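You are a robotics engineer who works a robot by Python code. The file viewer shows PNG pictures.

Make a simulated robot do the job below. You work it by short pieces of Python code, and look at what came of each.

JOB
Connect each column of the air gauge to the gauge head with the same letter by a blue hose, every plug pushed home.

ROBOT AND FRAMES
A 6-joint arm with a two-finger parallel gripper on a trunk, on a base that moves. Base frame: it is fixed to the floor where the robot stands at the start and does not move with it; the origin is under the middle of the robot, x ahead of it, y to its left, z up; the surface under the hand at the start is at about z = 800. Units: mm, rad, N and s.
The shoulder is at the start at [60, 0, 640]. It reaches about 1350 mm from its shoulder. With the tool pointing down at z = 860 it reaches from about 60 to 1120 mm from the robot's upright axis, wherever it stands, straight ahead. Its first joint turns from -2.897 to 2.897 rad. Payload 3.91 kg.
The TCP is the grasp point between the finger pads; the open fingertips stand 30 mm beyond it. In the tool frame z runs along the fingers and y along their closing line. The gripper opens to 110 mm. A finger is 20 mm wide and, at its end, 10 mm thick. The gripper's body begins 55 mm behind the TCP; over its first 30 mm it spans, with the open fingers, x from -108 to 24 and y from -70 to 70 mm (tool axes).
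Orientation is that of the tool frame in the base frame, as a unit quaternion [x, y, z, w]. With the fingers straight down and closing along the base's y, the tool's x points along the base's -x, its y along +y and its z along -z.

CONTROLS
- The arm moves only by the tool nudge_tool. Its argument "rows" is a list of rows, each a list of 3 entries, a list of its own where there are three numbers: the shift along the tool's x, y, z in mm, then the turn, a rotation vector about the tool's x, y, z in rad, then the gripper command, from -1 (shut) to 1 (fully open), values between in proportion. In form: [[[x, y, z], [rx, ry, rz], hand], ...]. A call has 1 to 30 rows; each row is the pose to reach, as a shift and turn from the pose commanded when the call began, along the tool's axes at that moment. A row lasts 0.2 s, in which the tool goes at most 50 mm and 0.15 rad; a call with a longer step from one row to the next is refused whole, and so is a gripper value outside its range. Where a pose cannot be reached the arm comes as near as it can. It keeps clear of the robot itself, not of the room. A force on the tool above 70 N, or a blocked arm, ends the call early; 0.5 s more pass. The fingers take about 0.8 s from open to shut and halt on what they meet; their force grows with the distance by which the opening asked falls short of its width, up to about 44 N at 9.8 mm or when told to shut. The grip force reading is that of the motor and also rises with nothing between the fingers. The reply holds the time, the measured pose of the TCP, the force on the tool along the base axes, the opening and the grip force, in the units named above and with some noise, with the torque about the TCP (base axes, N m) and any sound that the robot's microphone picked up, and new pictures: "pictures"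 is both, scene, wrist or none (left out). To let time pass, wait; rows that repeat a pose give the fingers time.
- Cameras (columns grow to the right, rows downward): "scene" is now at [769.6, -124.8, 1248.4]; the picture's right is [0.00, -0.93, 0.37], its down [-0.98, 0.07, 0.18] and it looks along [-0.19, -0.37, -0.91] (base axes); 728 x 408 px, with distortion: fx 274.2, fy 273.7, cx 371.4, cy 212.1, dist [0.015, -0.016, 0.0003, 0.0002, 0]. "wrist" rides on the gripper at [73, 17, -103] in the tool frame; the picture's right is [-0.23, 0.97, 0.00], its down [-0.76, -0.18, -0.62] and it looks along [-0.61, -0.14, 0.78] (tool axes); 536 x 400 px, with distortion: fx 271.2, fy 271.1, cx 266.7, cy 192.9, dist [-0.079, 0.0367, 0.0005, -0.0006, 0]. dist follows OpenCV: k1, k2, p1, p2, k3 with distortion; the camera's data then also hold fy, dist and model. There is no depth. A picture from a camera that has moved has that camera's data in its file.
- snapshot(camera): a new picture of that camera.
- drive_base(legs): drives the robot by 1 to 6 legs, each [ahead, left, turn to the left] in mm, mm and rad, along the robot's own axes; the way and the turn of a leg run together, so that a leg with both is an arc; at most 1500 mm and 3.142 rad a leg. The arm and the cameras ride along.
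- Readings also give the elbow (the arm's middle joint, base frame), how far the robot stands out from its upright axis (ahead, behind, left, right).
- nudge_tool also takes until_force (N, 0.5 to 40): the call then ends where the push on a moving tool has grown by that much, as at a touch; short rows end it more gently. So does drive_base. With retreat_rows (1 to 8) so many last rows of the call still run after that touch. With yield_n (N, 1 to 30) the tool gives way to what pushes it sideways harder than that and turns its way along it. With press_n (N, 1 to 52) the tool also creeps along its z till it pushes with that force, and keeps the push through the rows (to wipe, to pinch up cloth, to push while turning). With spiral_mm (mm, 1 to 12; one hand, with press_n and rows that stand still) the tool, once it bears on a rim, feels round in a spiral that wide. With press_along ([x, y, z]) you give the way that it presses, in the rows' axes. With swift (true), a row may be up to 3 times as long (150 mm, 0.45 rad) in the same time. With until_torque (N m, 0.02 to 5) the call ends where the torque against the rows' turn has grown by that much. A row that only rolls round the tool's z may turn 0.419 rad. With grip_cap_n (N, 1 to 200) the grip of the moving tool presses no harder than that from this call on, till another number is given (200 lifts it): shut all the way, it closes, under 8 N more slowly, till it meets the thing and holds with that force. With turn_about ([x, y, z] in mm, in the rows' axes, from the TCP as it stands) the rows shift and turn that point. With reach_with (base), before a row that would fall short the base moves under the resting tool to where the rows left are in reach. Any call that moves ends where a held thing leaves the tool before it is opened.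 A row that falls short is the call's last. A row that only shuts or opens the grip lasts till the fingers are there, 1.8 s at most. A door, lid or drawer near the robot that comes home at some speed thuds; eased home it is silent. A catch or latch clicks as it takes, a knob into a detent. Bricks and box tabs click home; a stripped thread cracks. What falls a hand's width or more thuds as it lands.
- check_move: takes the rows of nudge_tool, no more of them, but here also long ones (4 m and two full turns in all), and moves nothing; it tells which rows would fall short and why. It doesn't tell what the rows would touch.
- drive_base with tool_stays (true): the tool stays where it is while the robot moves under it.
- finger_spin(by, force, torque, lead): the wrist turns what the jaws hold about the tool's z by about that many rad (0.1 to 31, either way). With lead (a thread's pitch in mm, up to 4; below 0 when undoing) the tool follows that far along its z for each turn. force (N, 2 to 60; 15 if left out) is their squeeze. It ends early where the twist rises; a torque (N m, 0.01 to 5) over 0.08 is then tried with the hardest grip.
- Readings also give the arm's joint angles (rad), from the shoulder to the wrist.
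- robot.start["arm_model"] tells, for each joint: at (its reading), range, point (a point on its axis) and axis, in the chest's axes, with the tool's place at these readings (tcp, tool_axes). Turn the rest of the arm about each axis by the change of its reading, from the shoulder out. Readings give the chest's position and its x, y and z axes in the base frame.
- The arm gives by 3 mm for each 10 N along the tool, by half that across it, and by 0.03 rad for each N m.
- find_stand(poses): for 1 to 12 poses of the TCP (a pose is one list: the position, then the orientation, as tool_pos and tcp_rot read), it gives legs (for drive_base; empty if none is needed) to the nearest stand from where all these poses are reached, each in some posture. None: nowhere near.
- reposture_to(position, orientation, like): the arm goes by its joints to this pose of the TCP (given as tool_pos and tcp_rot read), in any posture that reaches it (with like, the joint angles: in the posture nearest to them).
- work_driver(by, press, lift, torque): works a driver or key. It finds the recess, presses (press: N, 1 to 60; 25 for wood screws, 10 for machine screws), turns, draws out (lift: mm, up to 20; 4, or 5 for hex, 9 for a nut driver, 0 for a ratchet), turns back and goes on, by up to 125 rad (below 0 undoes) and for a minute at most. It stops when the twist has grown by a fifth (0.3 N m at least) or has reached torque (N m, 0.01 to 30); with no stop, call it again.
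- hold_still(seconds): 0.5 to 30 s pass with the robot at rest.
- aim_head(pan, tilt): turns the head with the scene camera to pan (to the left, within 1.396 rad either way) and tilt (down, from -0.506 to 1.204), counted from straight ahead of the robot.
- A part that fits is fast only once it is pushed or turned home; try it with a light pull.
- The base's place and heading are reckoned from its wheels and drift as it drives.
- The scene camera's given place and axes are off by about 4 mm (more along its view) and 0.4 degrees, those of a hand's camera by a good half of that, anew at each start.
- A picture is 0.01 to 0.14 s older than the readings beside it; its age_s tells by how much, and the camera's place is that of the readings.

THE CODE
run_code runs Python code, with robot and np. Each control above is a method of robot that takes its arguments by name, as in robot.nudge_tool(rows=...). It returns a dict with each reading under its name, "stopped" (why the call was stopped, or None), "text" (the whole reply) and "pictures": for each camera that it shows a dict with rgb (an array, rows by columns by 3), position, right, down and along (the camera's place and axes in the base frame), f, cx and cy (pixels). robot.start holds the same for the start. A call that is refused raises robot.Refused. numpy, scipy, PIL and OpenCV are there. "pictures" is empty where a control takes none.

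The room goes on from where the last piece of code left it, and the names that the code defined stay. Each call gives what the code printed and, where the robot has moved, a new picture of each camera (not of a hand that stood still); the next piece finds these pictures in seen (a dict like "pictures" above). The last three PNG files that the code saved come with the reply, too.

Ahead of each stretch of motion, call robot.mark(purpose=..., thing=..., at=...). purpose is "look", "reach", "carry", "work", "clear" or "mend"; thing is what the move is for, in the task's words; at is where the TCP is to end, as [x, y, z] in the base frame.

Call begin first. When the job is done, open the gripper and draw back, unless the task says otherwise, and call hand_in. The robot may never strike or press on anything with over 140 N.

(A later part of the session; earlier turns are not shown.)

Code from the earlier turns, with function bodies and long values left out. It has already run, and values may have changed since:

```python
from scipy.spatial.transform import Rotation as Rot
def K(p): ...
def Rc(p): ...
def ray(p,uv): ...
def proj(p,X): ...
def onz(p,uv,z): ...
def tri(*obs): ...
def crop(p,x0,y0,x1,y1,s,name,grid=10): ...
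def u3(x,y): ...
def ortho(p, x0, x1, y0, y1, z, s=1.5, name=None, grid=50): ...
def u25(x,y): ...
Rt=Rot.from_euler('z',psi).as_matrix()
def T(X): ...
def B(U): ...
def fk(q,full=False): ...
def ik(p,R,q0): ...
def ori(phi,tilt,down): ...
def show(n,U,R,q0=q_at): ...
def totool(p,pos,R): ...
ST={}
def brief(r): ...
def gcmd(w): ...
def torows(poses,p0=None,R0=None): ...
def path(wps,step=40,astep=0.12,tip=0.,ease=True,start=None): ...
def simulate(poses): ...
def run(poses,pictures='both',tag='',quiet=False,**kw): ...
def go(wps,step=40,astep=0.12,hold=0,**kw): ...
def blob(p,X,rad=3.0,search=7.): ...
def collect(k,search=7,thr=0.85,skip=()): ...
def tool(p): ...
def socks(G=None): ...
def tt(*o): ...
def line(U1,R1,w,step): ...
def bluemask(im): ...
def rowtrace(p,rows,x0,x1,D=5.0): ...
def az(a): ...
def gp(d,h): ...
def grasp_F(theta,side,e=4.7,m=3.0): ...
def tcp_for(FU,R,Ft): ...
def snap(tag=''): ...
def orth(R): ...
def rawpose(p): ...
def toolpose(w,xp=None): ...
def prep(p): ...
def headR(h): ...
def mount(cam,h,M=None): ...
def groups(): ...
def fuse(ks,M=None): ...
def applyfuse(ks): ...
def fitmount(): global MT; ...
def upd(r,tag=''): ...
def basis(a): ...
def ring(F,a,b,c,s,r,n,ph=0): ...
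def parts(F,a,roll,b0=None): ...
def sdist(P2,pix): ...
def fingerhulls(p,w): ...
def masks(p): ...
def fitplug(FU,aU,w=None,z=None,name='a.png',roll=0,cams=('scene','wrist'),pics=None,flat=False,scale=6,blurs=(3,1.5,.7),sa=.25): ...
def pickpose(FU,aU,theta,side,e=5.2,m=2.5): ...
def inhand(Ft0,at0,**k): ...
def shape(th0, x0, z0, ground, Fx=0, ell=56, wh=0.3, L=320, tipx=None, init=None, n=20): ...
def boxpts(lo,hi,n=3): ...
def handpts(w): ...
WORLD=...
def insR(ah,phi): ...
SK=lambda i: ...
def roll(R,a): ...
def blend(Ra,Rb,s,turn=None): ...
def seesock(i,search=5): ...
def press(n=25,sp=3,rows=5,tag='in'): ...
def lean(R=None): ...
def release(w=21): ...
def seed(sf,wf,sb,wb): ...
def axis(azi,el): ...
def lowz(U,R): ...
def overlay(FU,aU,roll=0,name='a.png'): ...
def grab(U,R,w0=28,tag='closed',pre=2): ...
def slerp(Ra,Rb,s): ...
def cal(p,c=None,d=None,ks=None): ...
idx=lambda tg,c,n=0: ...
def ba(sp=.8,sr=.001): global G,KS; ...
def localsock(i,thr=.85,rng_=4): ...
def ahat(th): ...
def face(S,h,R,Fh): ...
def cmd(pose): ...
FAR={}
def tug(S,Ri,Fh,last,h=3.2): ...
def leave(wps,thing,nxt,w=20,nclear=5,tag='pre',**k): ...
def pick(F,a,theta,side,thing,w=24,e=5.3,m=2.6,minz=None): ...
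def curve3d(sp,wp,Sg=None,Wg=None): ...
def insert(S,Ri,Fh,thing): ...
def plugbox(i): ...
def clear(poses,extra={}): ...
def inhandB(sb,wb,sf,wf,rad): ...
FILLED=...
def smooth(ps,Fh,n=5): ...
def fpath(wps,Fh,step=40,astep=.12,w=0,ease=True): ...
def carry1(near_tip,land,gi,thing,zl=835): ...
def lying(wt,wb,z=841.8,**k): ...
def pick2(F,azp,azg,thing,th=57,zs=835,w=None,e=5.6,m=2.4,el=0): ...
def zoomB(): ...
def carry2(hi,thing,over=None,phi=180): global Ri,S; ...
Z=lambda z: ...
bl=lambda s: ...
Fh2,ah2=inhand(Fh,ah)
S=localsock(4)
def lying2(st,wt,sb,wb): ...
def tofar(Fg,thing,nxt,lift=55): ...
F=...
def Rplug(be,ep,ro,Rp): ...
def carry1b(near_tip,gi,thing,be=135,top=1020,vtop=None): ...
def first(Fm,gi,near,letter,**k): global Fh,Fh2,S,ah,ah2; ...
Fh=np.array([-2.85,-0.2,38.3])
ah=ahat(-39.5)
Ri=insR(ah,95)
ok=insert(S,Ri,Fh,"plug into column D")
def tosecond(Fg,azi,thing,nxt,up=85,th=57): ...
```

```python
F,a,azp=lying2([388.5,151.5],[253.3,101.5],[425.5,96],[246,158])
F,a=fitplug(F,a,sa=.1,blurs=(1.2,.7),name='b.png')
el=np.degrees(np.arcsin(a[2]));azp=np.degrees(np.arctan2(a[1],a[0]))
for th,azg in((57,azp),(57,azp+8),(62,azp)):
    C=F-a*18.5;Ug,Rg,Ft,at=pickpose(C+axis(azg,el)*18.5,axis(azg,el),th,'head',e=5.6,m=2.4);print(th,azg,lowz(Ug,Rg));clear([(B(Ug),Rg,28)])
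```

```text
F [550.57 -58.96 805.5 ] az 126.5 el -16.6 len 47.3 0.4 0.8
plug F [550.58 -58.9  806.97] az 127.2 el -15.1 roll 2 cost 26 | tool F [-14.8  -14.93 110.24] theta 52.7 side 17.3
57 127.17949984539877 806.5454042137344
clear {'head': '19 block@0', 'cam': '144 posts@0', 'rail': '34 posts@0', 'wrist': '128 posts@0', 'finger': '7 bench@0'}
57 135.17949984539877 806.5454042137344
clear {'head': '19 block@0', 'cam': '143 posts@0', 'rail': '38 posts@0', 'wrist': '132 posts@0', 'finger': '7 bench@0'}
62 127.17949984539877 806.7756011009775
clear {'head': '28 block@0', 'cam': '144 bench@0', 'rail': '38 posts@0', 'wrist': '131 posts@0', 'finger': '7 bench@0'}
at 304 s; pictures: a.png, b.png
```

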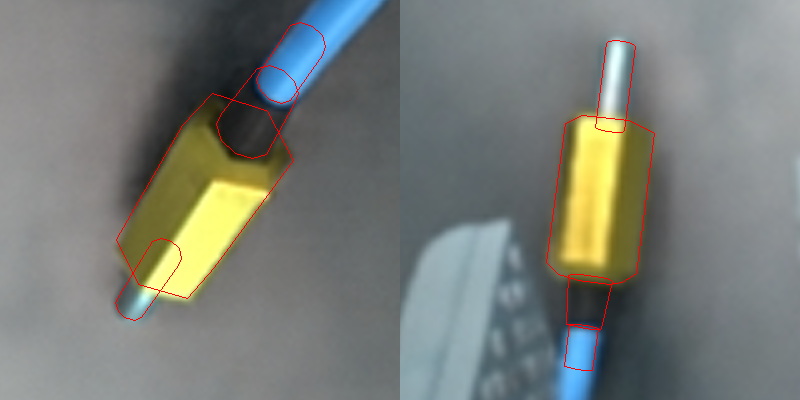

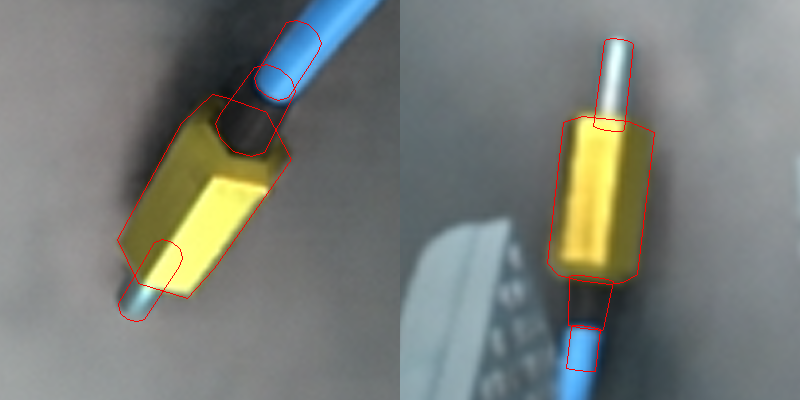

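```python
pick2([550.6,-58.9,806.3],127,128,"free plug of hose D",zs=800,e=7.2,m=2.6,el=-16,w=26)
```

```text
rows 6 min margin 0.42 max joint step 0.08 end q [ 0.41 -0.    0.    2.03  0.19  1.35  0.61]
clear {'head': '18 block@5', 'cam': '143 posts@5', 'rail': '34 posts@5', 'wrist': '127 posts@5', 'finger': '5 bench@5'}
low 804.7189516693686
t 306.9 U [563.94 -73.48 835.3 ] F [-0.36  0.34  1.2 ] Tq [0.04 0.04 0.  ] w 13.1 gf 44.0 stop None q [0.41, -0.007, 0.0, 2.032, 0.19, 1.353, 0.604] out [637.0, 305.0, 305.0, 305.0]
   > mean force: [-0.1, -0.13, 0.23]
   > joints allow a turn about the tool's z of: [2.269, -3.491]
at 307 s; pictures: scene, wrist, a.png
```

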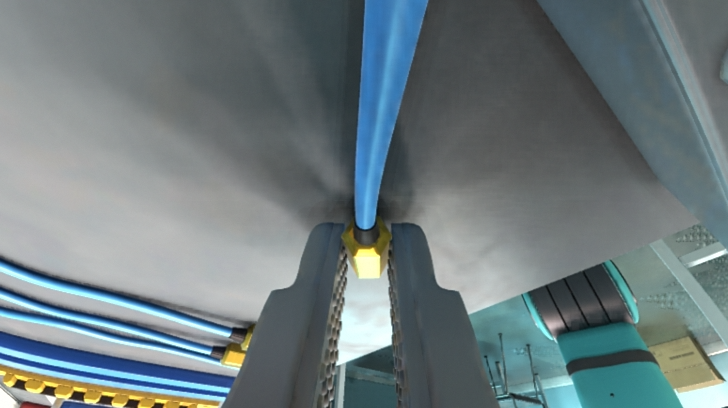

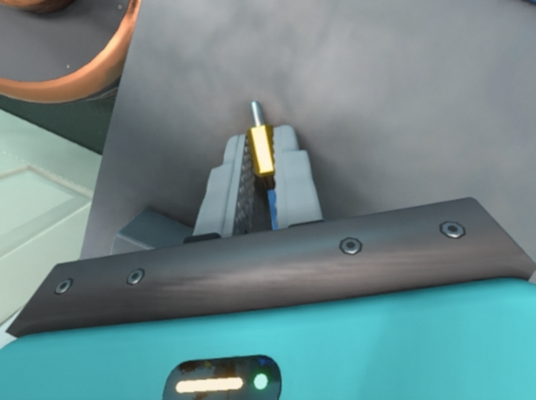

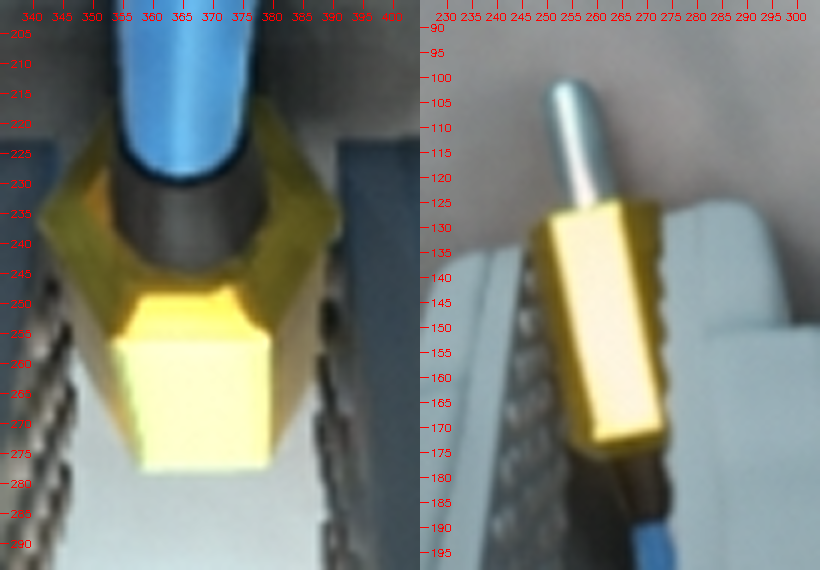

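```python
Fh,ah=inhandB([364.5,219.5],[270,189.3],[368.3,277.7],[257.8,126],6.5);Fh[1]=0
print('margin',Fh@ah-np.array([10,0,30])@ah)
def carry2b(hi,thing,over=905):
    global S,Ri
    Ri=insR(ah,180);R0_=ST['R'];Fn=T(ST['p']+R0_@Fh);S=SK(hi);E=S+[0,0,30]
    if over>920: wps=[(Fn+[0,0,48],slerp(R0_,Ri,.06)),([Fn[0]*.5+277,Fn[1]*.7+S[1]*.3,over-30],slerp(R0_,Ri,.4)),([552,Fn[1]*.32+S[1]*.68,over],slerp(R0_,Ri,.75)),([558,S[1]+6,over-8],slerp(R0_,Ri,.96)),(S+[-8,0,65],Ri),(E,Ri)]
    else: wps=[(Fn+[0,0,48],slerp(R0_,Ri,.08)),([(Fn[0]+S[0])/2,(Fn[1]+S[1])/2,over],slerp(R0_,Ri,.5)),(S+[-3,6,56],slerp(R0_,Ri,.92)),(E,Ri)]
    ps=fpath(wps,Fh,astep=.11,step=35);m=simulate(ps);c=clear(ps[1:]);assert m>.05 and min(v[0] for v in c.values())>5
    robot.mark(purpose="carry",thing=thing,at=list(ps[-1][0]))
    r=run(ps,tag='preins2');S=localsock(hi);zoomB()
if Fh@ah-np.array([10,0,30])@ah>1.0: carry2b(11,"free plug of hose D to gauge head D")
```

```text
in hand [ 9.36  0.23 34.55] theta 57.6 len 33.9 boot y 0.1 2.3 0.4
margin 1.8988970441077626
rows 17 min margin 0.25 max joint step 0.30 end q [ 0.8  -0.23  0.    2.31  1.3   0.54 -1.64]
clear {'head': '58 block@0', 'cam': '66 block@15', 'rail': '47 posts@15', 'wrist': '127 posts@15', 'finger': '32 block@15'}
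t 310.9 U [ 561.02 -231.69  890.5 ] F [ 0.05 -0.9  -0.3 ] Tq [-0.02 -0.    0.01] w 13.1 gf 44.1 stop None q [0.806, -0.236, 0.0, 2.314, 1.302, 0.546, -1.637] out [546.0, 305.0, 305.0, 374.0]
   > joints allow a turn about the tool's z of: [4.538, -1.396]
socket 11 offset [ 0.19 -0.12  0.13] ['s9', 's12', 'w9', 'w10', 'w11', 'w12'] cost 3.3
at 311 s; pictures: scene, wrist, a.png
```

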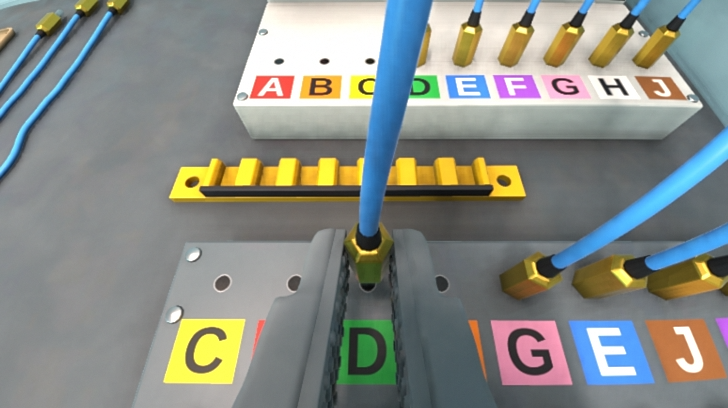

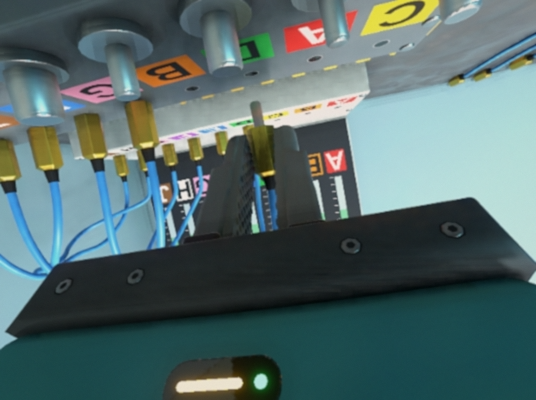

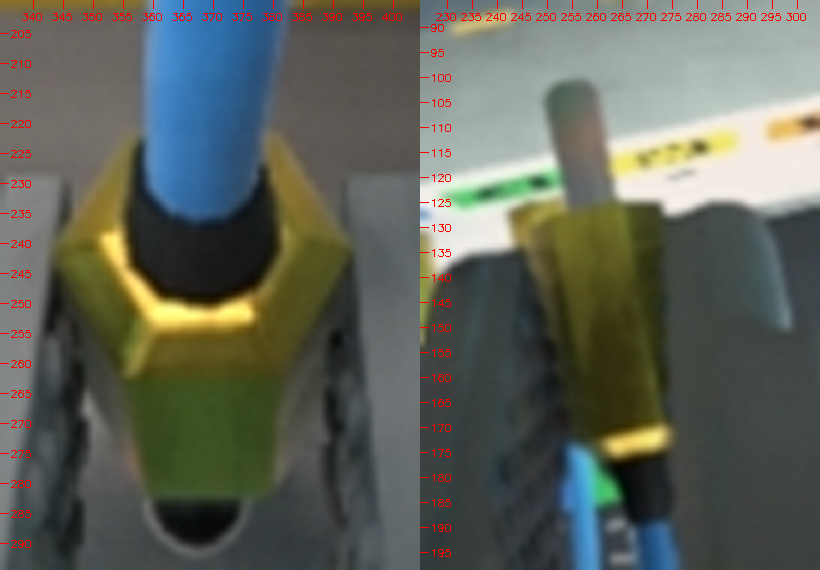

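```python
Fh,ah=inhandB([368,226],[270.3,189.3],[369,282.7],[257.8,126],6.5);Fh[1]=0;Ri=insR(ah,180)
ok=insert(S,Ri,Fh,"plug into gauge head D");print(ok)
if ok:
    r=tofar(FAR[3],"plug in gauge head D","plug of a blue hose for column C",lift=45);FILLED.add(11)
    F,a=fitplug(FAR[3],az(0))
```

```text
in hand [ 9.55  0.12 34.32] theta 58.3 len 33.9 boot y -0.3 0.3 0.8
entered: face [0.84 0.21 7.13] F [-2.42 -1.84  2.7 ] None
pushed: face [-0.37  0.09 -0.66] F [-0.97 -2.6  13.7 ] snap True None
pull [-1.16 -1.52 -7.9 ] [] None
True
rows 17 min margin 0.21 max joint step 0.26 end q [ 0.11  0.18  0.    1.87 -0.25  0.2   0.28]
clear {'head': '68 wallB@14', 'cam': '61 bench@14', 'rail': '73 tray@14', 'wrist': '133 tray@14', 'finger': '41 posts@0'}
t 320.2 U [872.89  52.54 874.1 ] F [-0.31  0.05  0.1 ] Tq [0.01 0.01 0.01] w 25.4 gf 0.1 stop None q [0.106, 0.169, 0.0, 1.878, -0.232, 0.209, 0.272] out [903.0, 305.0, 305.0, 305.0]
   > joints allow a turn about the tool's z of: [2.793, -3.316]
plug F [914.33  52.38 805.4 ] az 0.4 el -1.7 roll 10 cost 56 | tool F [27.15 -0.82 74.63] theta -37.5 side 0.5
at 320 s; pictures: scene, wrist, a.png
```

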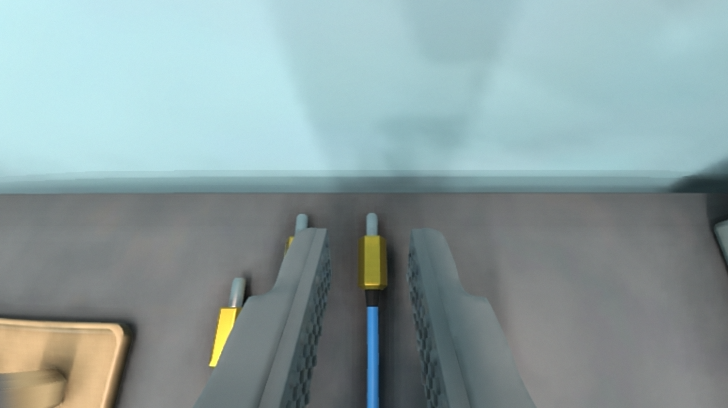

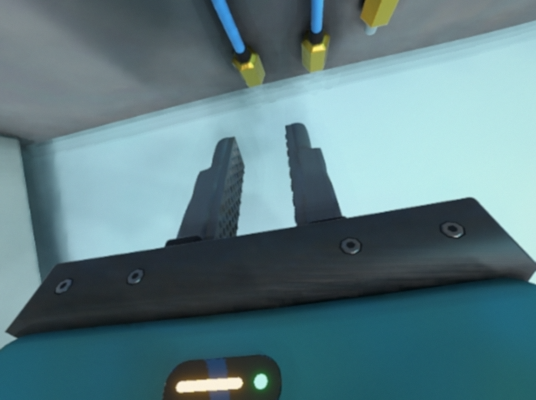

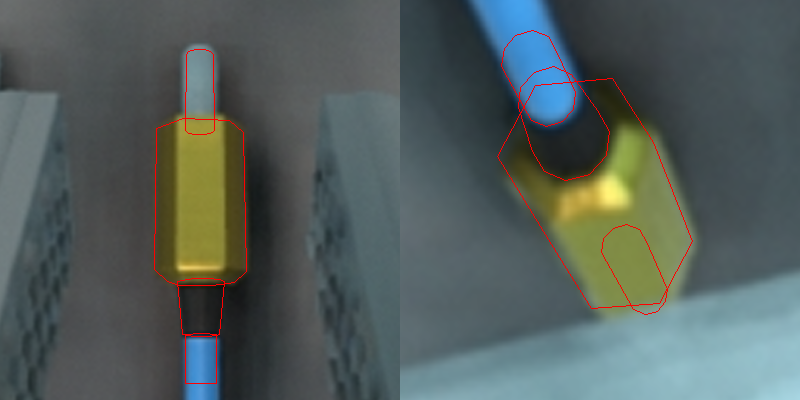

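```python
first(F-[0.4,0,0],2,[521,48],'C',be=130,top=1010)
```

```text
rows 4 min margin 0.66 max joint step 0.07 end q [ 0.11  0.22  0.    1.91 -0.38  0.13  0.42]
clear {'head': '61 wallB@2', 'cam': '16 bench@3', 'rail': '44 bench@3', 'wrist': '90 bench@3', 'finger': '1 bench@3'}
low corner 800.8
t 322.5 U [881.66  52.33 828.  ] F [ 0.11  0.53 -0.8 ] Tq [-0.01  0.03  0.02] w 13.4 gf 44.2 stop None q [0.106, 0.215, 0.0, 1.913, -0.435, 0.127, 0.469] out [910.0, 305.0, 305.0, 305.0]
   > mean force: [0.02, 0.06, 0.14]
   > joints allow a turn about the tool's z of: [2.618, -3.491]
Fh [-3.17 -0.2  38.28] planned [-3.68  0.   38.47]
plug F [914.32  52.26 805.89] az 0.3 el -0.2 roll 56 cost 138 | tool F [-3.33  0.19 38.65] theta -38.5 side 0.4
rows 25 min margin 0.55 max joint step 0.16 end q [ 0.3   0.19  0.    1.76 -0.75  1.14 -1.48]
clear {'head': '44 deck@22', 'cam': '79 tower@22', 'rail': '30 tower@22', 'wrist': '44 tower@22', 'finger': '21 plug3@22'}
t 328.0 U [ 749.61 -210.18  892.1 ] F [-1.12  0.62  0.3 ] Tq [ 0.01 -0.03 -0.02] w 13.4 gf 44.1 stop None q [0.305, 0.187, 0.0, 1.763, -0.742, 1.143, -1.491] out [768.0, 305.0, 305.0, 362.0]
   > joints allow a turn about the tool's z of: [4.363, -1.396]
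plug F [ 751.34 -231.54  860.83] az 103.0 el -88.2 roll 25 cost 278 | tool F [-3.57  0.02 38.51] theta -40.7 side 0.1
socket 2 offset [ 1.34 -1.33  0.95] ['s1', 's2'] cost 1.2
Fh [-3.25  0.   38.47]
at 328 s; pictures: scene, wrist, a.png
```

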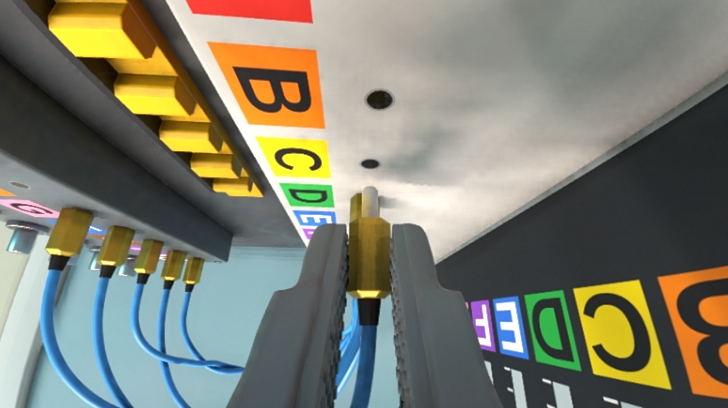

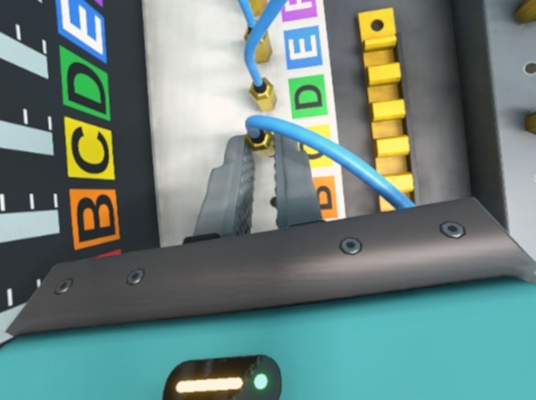

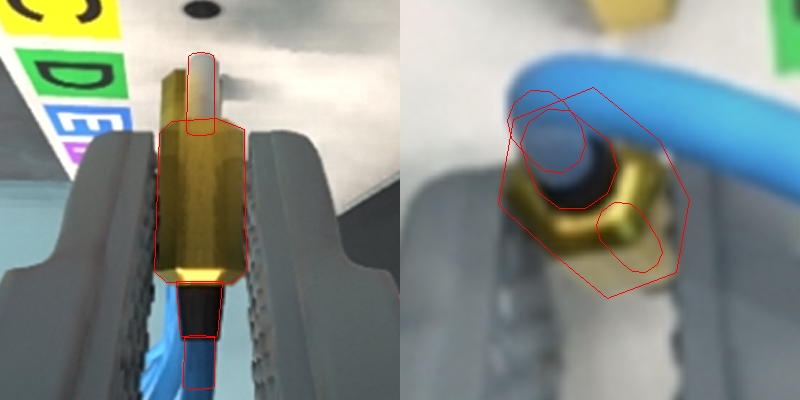

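```python
Fh=np.array([-3.4,-0.2,38.5]);ah=ahat(-39.4);Ri=insR(ah,95)
ok=insert(S,Ri,Fh,"plug into column C");print(ok)
if ok:
    r=tosecond(np.array([570,-8,806.5]),124,"plug in column C","free plug of hose C",up=72,th=62);FILLED.add(2)
```

```text
entered: face [-0.96  1.7   5.82] F [-3.89  1.36  2.9 ] None
pushed: face [-0.06  0.54  0.69] F [-2.68  0.25 14.1 ] snap True None
pull [-1.81  1.11 -7.  ] [] None
True
rows 24 min margin 0.47 max joint step 0.12 end q [ 0.34 -0.01  0.    1.91  0.25  1.49  0.76]
clear {'head': '66 tower@12', 'cam': '88 tower@0', 'rail': '36 tower@0', 'wrist': '67 tower@0', 'finger': '58 tower@0'}
t 338.8 U [581.19 -24.74 906.5 ] F [ 0.23 -0.77  0.3 ] Tq [-0.01  0.02  0.04] w 30.0 gf 0.1 stop None q [0.335, -0.024, 0.0, 1.922, 0.246, 1.487, 0.754] out [657.0, 305.0, 305.0, 305.0]
   > joints allow a turn about the tool's z of: [2.094, -3.665]
at 339 s; pictures: scene, wrist
```

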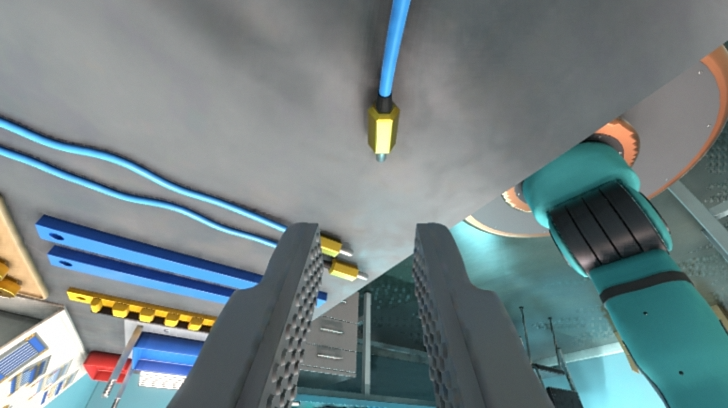

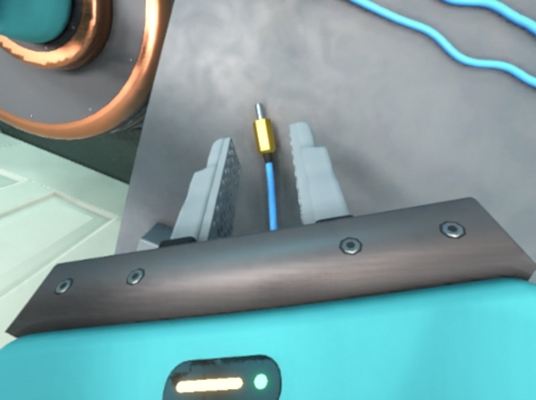

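```python
def second(st,wt,sb,wb,letter):
    F0,a0,azp0=lying2(st,wt,sb,wb);F,a=fitplug(F0,a0,sa=.1,blurs=(1.2,.7),name='b.png')
    assert np.linalg.norm(F-F0)<2.5
    F=(F+F0)/2;a=(a+a0)/2;el=np.degrees(np.arcsin(a[2]/np.linalg.norm(a)));azp=np.degrees(np.arctan2(a[1],a[0]))
    pick2(F,azp,azp,"free plug of hose "+letter,zs=800,e=7.0,m=3.2,el=el,w=26)
second([380.3,158],[259,103.5],[385,93.5],[268.3,162.5],'C')
```

```text
F [564.56 -12.47 806.71] az 123.2 el -17.3 len 47.5 0.5 0.1
plug F [564.34 -12.56 805.99] az 124.0 el -16.7 roll 57 cost 92 | tool F [-15.83  -5.96 102.28] theta 53.7 side 0.4
rows 5 min margin 0.53 max joint step 0.06 end q [ 0.33 -0.01  0.    2.03  0.21  1.31  0.75]
clear {'head': '22 block@4', 'cam': '146 bench@4', 'rail': '67 block@4', 'wrist': '141 block@4', 'finger': '6 bench@4'}
low 805.5094017792578
t 341.7 U [575.8  -30.54 837.  ] F [ 1.23 -0.09  0.4 ] Tq [ 0.03 -0.   -0.05] w 13.7 gf 44.3 stop None q [0.33, -0.01, 0.0, 2.033, 0.215, 1.319, 0.756] out [651.0, 305.0, 305.0, 305.0]
   > mean force: [0.03, -0.22, 0.57]
   > joints allow a turn about the tool's z of: [2.269, -3.665]
at 342 s; pictures: scene, wrist, b.png, a.png
```

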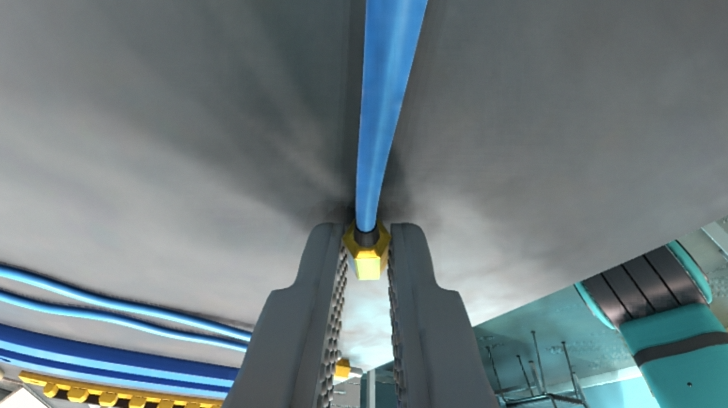

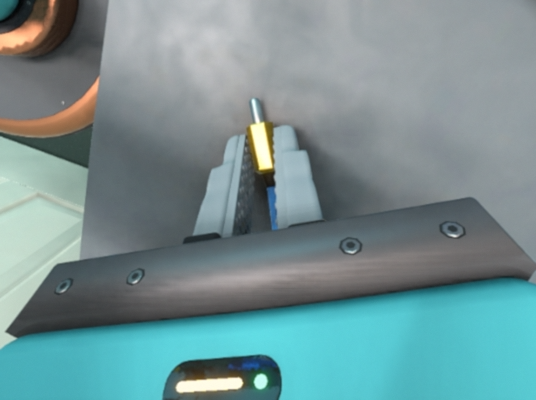

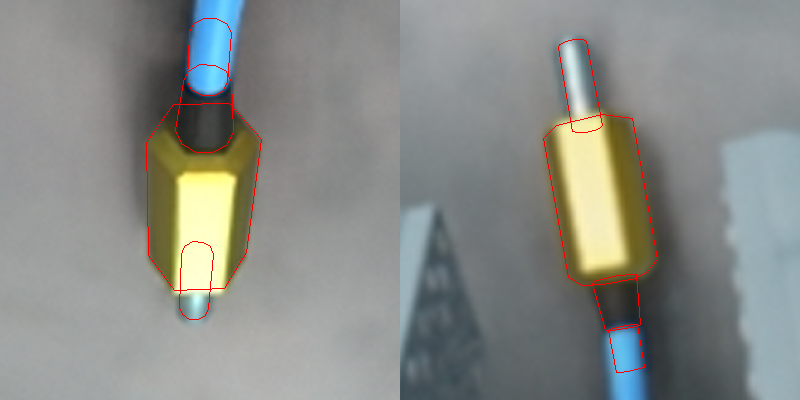

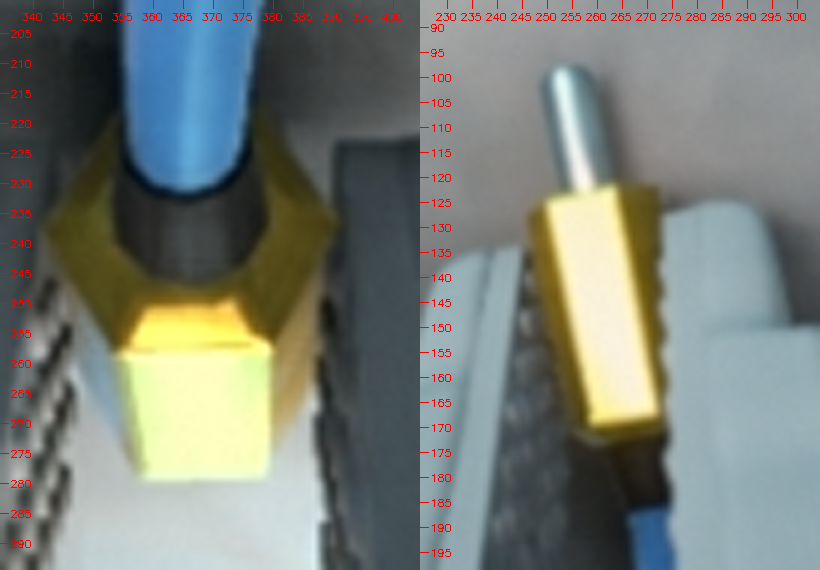

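```python
Fh,ah=inhandB([365.5,221.5],[269.8,186.5],[368.5,279.5],[257.3,123],6.5);Fh[1]=0
carry2b(9,"free plug of hose C to gauge head C")
```

```text
in hand [10.84  0.23 35.2 ] theta 58.4 len 33.9 boot y 0.0 1.5 0.6
rows 17 min margin 0.20 max joint step 0.36 end q [ 0.66 -0.3   0.    2.37  1.32  0.42 -1.56]
clear {'head': '62 block@0', 'cam': '66 block@15', 'rail': '48 posts@15', 'wrist': '127 posts@15', 'finger': '33 block@15'}
t 345.6 U [ 563.17 -163.63  891.8 ] F [0.34 0.36 0.1 ] Tq [0.01 0.   0.05] w 13.7 gf 43.7 stop None q [0.66, -0.305, 0.0, 2.372, 1.328, 0.424, -1.578] out [559.0, 305.0, 305.0, 306.0]
   > joints allow a turn about the tool's z of: [4.538, -1.396]
socket 9 offset [0.41 0.71 0.1 ] ['s10', 's12', 'w9', 'w10', 'w12'] cost 2.9
at 346 s; pictures: scene, wrist, a.png
```

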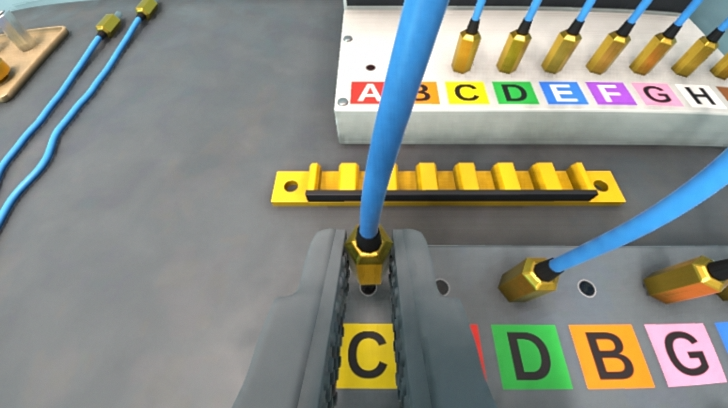

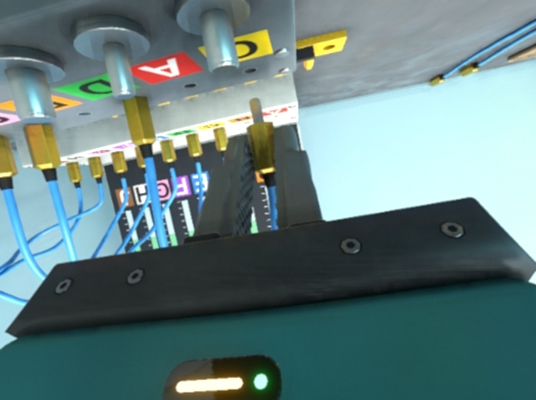

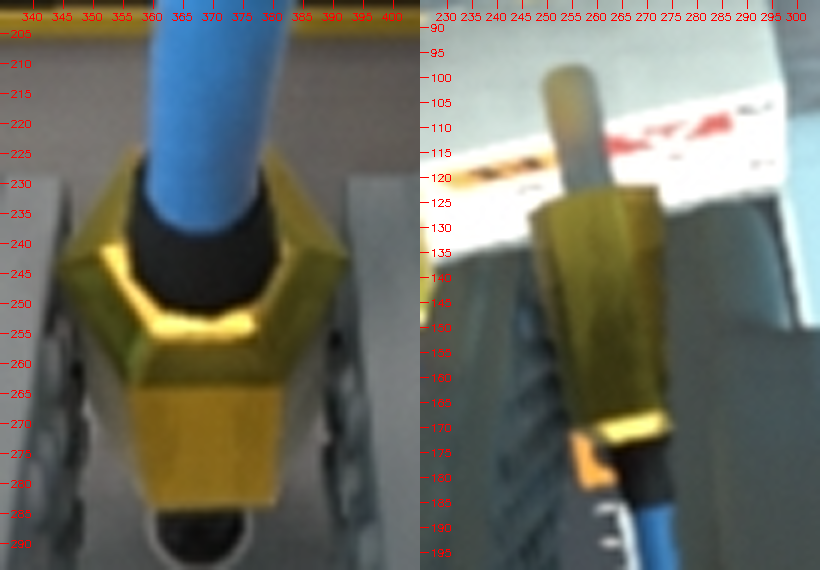

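```python
Fh,ah=inhandB([368.5,228],[270,186.3],[369.5,284.2],[257.3,123],6.5);Fh[1]=0;Ri=insR(ah,180)
ok=insert(S,Ri,Fh,"plug into gauge head C");print(ok)
if ok:
    r=tofar(FAR[2],"plug in gauge head C","plug of a blue hose for column B",lift=45);FILLED.add(9)
    F,a=fitplug(FAR[2],az(0))
```

```text
in hand [10.98  0.07 35.04] theta 58.9 len 33.9 boot y -0.3 0.1 1.1
entered: face [-0.86 -0.09  5.96] F [ 0.79 -2.81  3.1 ] None
pushed: face [-1.08 -0.81 -0.51] F [ 0.97 -2.07 13.9 ] snap True None
pull [-0.76 -2.06 -8.8 ] [] None
True
rows 17 min margin 0.15 max joint step 0.37 end q [ 0.05  0.18  0.    1.87 -0.44  0.22  0.5 ]
clear {'head': '69 wallB@14', 'cam': '43 tray@14', 'rail': '46 tray@14', 'wrist': '112 tray@14', 'finger': '41 posts@0'}
t 355.4 U [871.59  91.79 874.2 ] F [-0.15  0.28 -0.5 ] Tq [ 0.01 -0.01 -0.01] w 25.3 gf 0.0 stop None q [0.049, 0.173, 0.0, 1.876, -0.445, 0.222, 0.511] out [908.0, 305.0, 305.0, 305.0]
   > joints allow a turn about the tool's z of: [2.443, -3.491]
plug F [913.96  90.2  805.19] az -0.3 el -1.6 roll 10 cost 59 | tool F [27.16 -0.59 75.32] theta -37.2 side -0.3
at 355 s; pictures: scene, wrist, a.png
```

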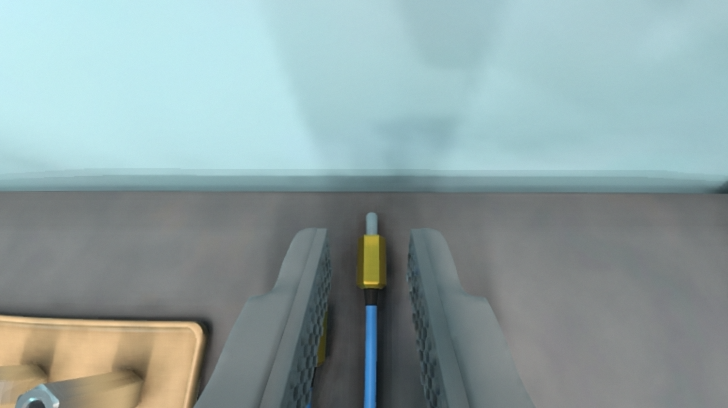

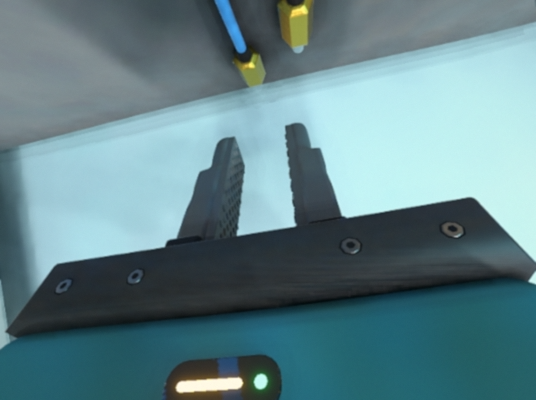

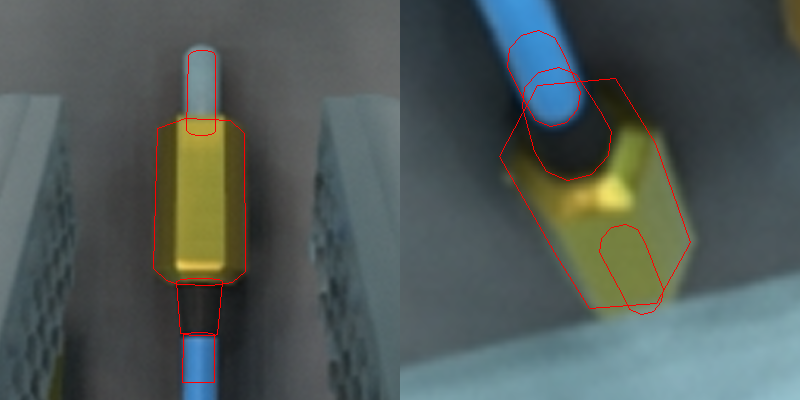

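```python
first(F-[0.4,0,0],1,[520,90],'B',be=128,top=1005)
```

```text
rows 4 min margin 0.67 max joint step 0.09 end q [ 0.05  0.23  0.    1.9  -0.64  0.16  0.71]
clear {'head': '61 wallB@2', 'cam': '16 bench@3', 'rail': '24 tray@3', 'wrist': '74 tray@3', 'finger': '1 bench@3'}
low corner 800.8
t 357.8 U [882.65  91.27 828.6 ] F [-0.36  0.34 -0.7 ] Tq [0.01 0.01 0.01] w 13.2 gf 44.5 stop None q [0.051, 0.218, 0.0, 1.904, -0.632, 0.159, 0.7] out [916.0, 305.0, 305.0, 305.0]
   > mean force: [0.08, -0.06, -0.03]
   > joints allow a turn about the tool's z of: [2.269, -3.665]
Fh [-2.73 -0.2  39.43] planned [-3.68  0.   38.47]
plug F [913.16  91.96 806.14] az 1.0 el -0.7 roll 46 cost 106 | tool F [-2.59  0.48 39.04] theta -38.3 side 0.9
rows 25 min margin 0.50 max joint step 0.16 end q [ 0.25  0.19  0.    1.77 -0.74  1.17 -1.45]
clear {'head': '66 comb@22', 'cam': '58 tray@0', 'rail': '31 tower@22', 'wrist': '67 tower@22', 'finger': '21 plug2@22'}
t 364.0 U [ 748.53 -175.15  892.7 ] F [0.48 0.18 0.5 ] Tq [ 0.03 -0.   -0.01] w 13.2 gf 44.2 stop None q [0.255, 0.18, 0.0, 1.772, -0.74, 1.169, -1.445] out [774.0, 305.0, 305.0, 328.0]
   > joints allow a turn about the tool's z of: [4.363, -1.571]
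plug F [ 751.08 -197.92  860.77] az 79.1 el -88.4 roll 24 cost 262 | tool F [-3.12 -0.12 38.87] theta -40.5 side -0.3
socket 1 offset [ 0.97 -1.2   0.99] ['s0', 's1'] cost 1.0
Fh [-2.66  0.   39.23]
at 364 s; pictures: scene, wrist, a.png
```

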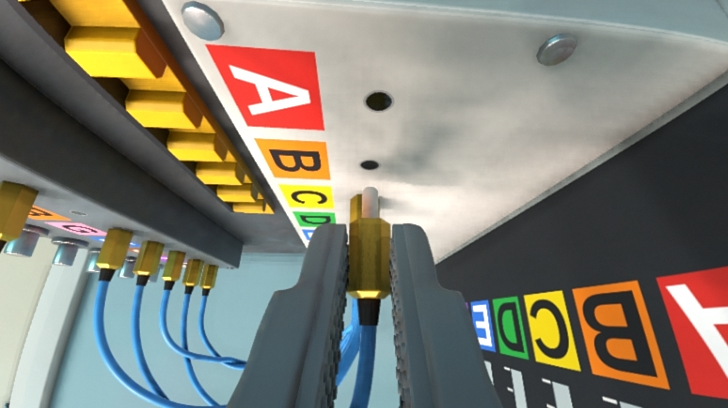

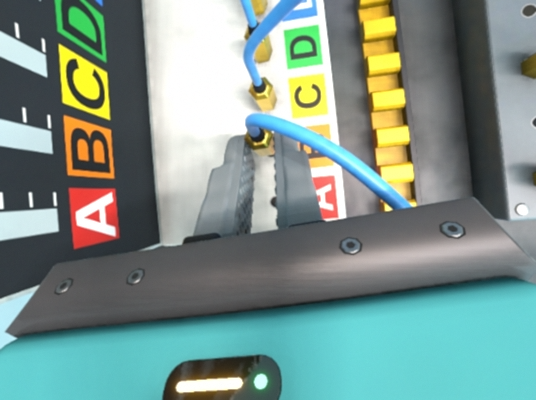

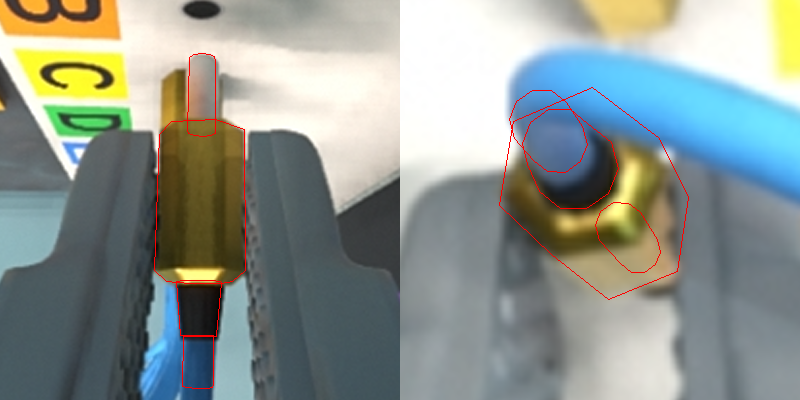

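```python
Fh=np.array([-2.95,-0.2,39.0]);ah=ahat(-39.3);Ri=insR(ah,95)
ok=insert(S,Ri,Fh,"plug into column B");print(ok)
if ok:
    r=tosecond(np.array([566,22,806.5]),123,"plug in column B","free plug of hose B",up=68,th=64);FILLED.add(1)
```

```text
entered: face [-0.71 -0.46  7.74] F [-0.16 -0.23  2.9 ] None
pushed: face [0.11 0.29 0.17] F [ 0.99 -1.05 14.3 ] snap True None
pull [-1.17  0.91 -8.5 ] [] None
True
rows 24 min margin 0.49 max joint step 0.12 end q [ 0.28 -0.04  0.    1.94  0.24  1.44  0.83]
clear {'head': '71 plug9@21', 'cam': '90 tower@0', 'rail': '39 tower@0', 'wrist': '95 tower@0', 'finger': '58 tower@0'}
t 374.7 U [577.78   5.02 902.7 ] F [-0.79  0.47 -0.9 ] Tq [ 0.03 -0.   -0.02] w 29.4 gf 0.1 stop None q [0.274, -0.045, 0.0, 1.944, 0.241, 1.447, 0.834] out [654.0, 305.0, 305.0, 305.0]
   > joints allow a turn about the tool's z of: [2.094, -3.84]
at 375 s; pictures: scene, wrist
```

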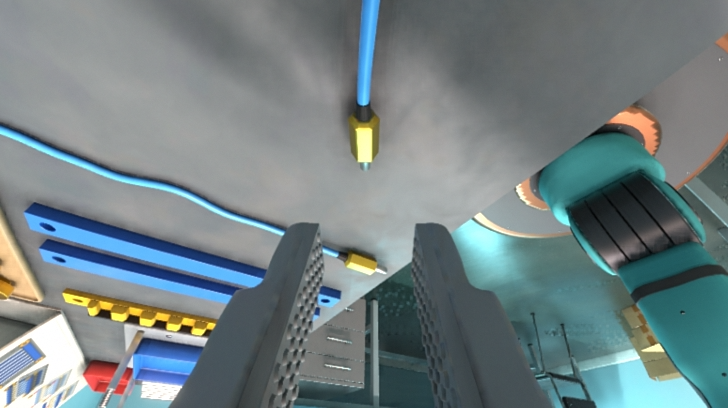

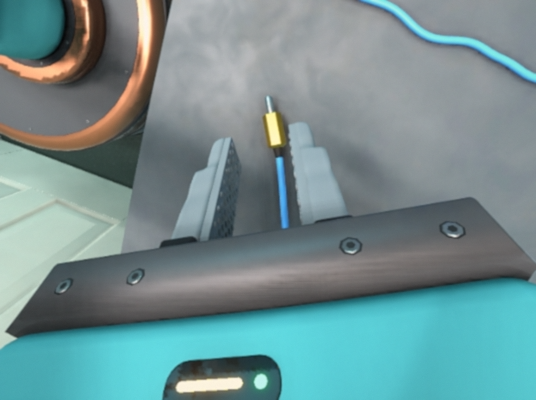

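```python
second([365,167],[268,96.5],[363.3,102.5],[279,157.5],'B')
```

```text
F [567.8   23.91 806.66] az 122.7 el -17.0 len 47.9 0.0 0.1
plug F [567.55  24.37 805.91] az 123.0 el -15.3 roll 4 cost 48 | tool F [-11.32   3.14 100.24] theta 56.9 side 0.2
rows 5 min margin 0.53 max joint step 0.04 end q [ 0.27 -0.01  0.    2.03  0.24  1.31  0.82]
clear {'head': '44 plug9@4', 'cam': '146 bench@4', 'rail': '83 bench@4', 'wrist': '129 plug9@4', 'finger': '6 bench@4'}
low 805.1082945699353
t 377.8 U [579.89   5.69 834.5 ] F [-0.15  0.89  1.1 ] Tq [0.03 0.06 0.01] w 13.3 gf 44.2 stop None q [0.272, -0.007, 0.0, 2.035, 0.243, 1.314, 0.812] out [660.0, 305.0, 305.0, 305.0]
   > mean force: [-0.27, 0.49, 0.97]
   > joints allow a turn about the tool's z of: [2.094, -3.665]
at 378 s; pictures: scene, wrist, b.png, a.png
```

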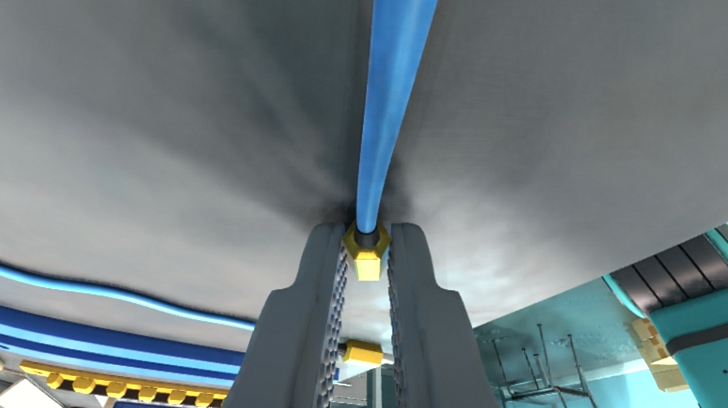

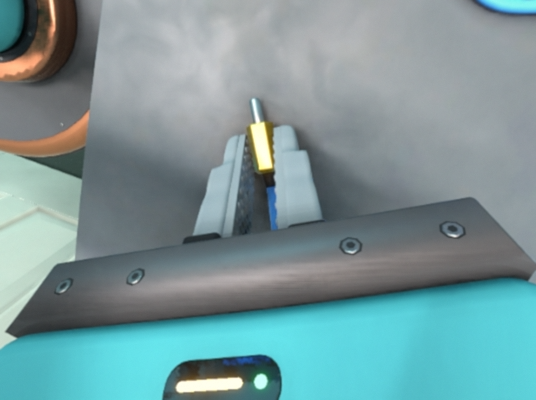

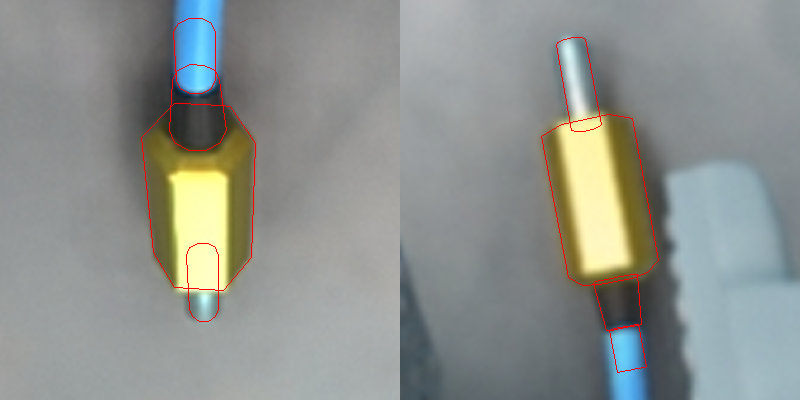

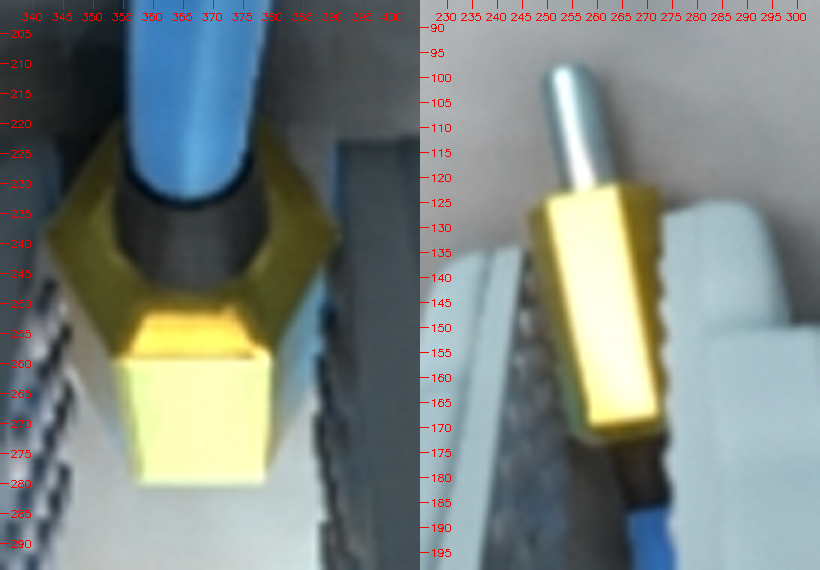

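```python
Fh,ah=inhandB([365.7,223],[269.8,186.3],[368,280.2],[257.3,122.7],6.5);Fh[1]=0
carry2b(12,"free plug of hose B to gauge head B",over=950)
```

```text
in hand [11.05  0.35 35.02] theta 58.2 len 33.9 boot y 0.1 1.3 0.4
rows 19 min margin 0.28 max joint step 0.31 end q [ 0.87 -0.2   0.    2.28  1.32  0.6  -1.69]
clear {'head': '61 plug9@0', 'cam': '66 block@17', 'rail': '48 posts@17', 'wrist': '128 posts@17', 'finger': '9 plug13@17'}
t 382.1 U [ 561.08 -263.14  894.  ] F [-0.54 -0.4  -1.  ] Tq [ 0.04  0.01 -0.01] w 13.3 gf 44.3 stop None q [0.873, -0.204, 0.0, 2.286, 1.335, 0.604, -1.705] out [540.0, 305.0, 305.0, 405.0]
   > joints allow a turn about the tool's z of: [4.712, -1.222]
socket 12 offset [0.43 0.66 0.02] ['s10', 'w10', 'w12'] cost 1.3
at 382 s; pictures: scene, wrist, a.png
```

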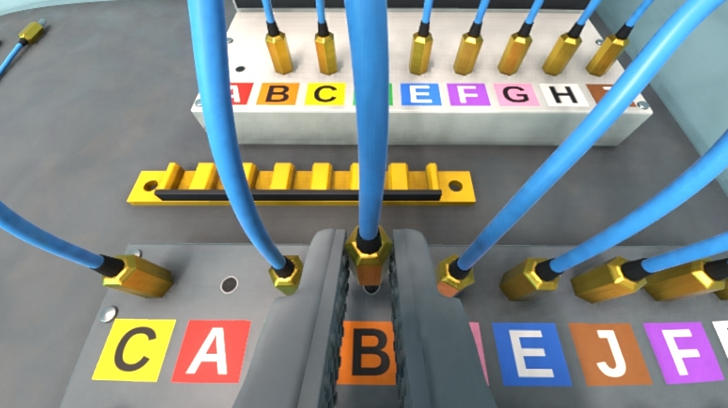

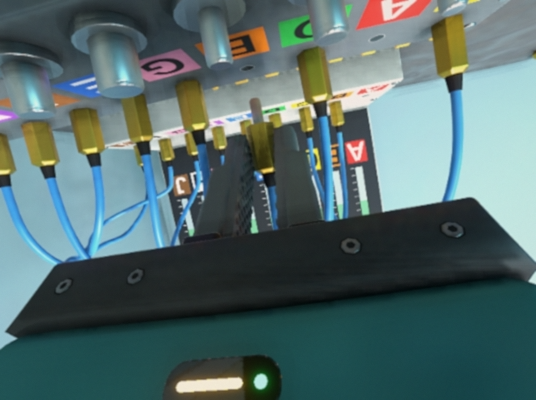

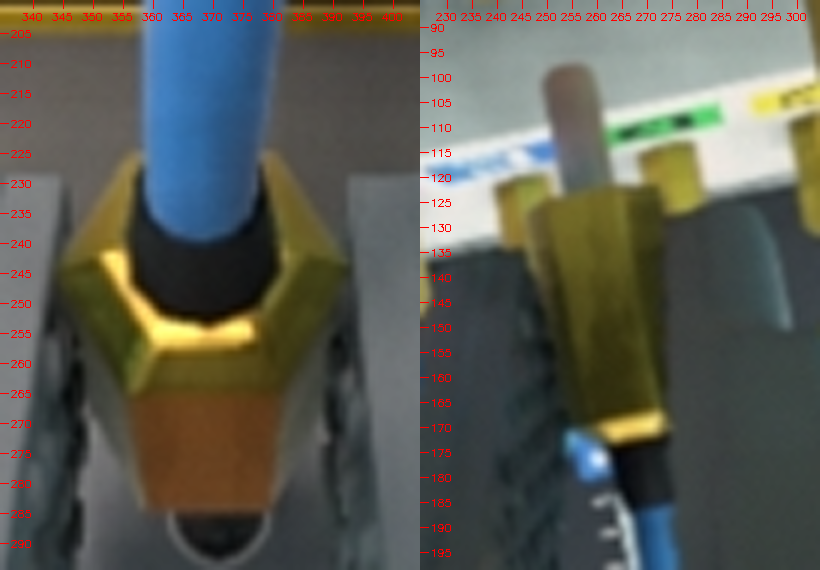

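```python
Fh,ah=inhandB([368.3,229.7],[270,186.3],[369.3,285],[257.3,122.7],6.5);Fh[1]=0;Ri=insR(ah,180)
ok=insert(S,Ri,Fh,"plug into gauge head B");print(ok)
WORLD['tray']=([760,163,790],[905,400,813]);WORLD['stand']=([790,188,790],[900,400,852])
if ok:
    U=T(ST['p']);R1=ST['R'].copy();back=-T(R1[:,2]);Ug,Rg,Ft,at=pickpose(FAR[1],az(0),39,'cam');Upre=Ug+[-8,0,45]
    r=leave([(U+back*40+[0,0,6],R1,19),(U+back*50+[0,50,45],R1,24),([535,-90,945],Rg,26),([690,85,925],Rg,26),(Upre+[-45,0,16],Rg,26),(Upre,Rg,26)],"plug in gauge head B","plug of the last blue hose for column A",nclear=4,w=18.5);FILLED.add(12)
    F,a=fitplug(FAR[1],az(0))
```

```text
in hand [11.18  0.13 34.85] theta 58.5 len 33.9 boot y -0.2 0.2 1.1
entered: face [-0.43  1.24  6.84] F [ 0.33 -2.48  4.4 ] None
pushed: face [-0.62 -0.84 -0.67] F [ 0.47 -1.54 16.  ] snap True None
pull [-1.63 -2.31 -7.  ] [] None
True
rows 19 min margin 0.24 max joint step 0.26 end q [-0.    0.14  0.    1.93 -0.61  0.24  0.71]
clear {'head': '103 wallB@16', 'cam': '59 bars@16', 'rail': '40 stand@16', 'wrist': '131 stand@16', 'finger': '36 plug11@0'}
t 392.0 U [839.73 118.25 872.1 ] F [-0.83  0.67  0.4 ] Tq [-0.   -0.03 -0.01] w 25.6 gf 0.2 stop None q [-0.002, 0.131, 0.0, 1.93, -0.618, 0.239, 0.71] out [880.0, 305.0, 305.0, 305.0]
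   > joints allow a turn about the tool's z of: [2.269, -3.665]
plug F [879.65 119.46 805.46] az 0.2 el -1.5 roll 11 cost 55 | tool F [26.83  1.24 73.27] theta -37.6 side 0.3
at 392 s; pictures: scene, wrist, a.png
```

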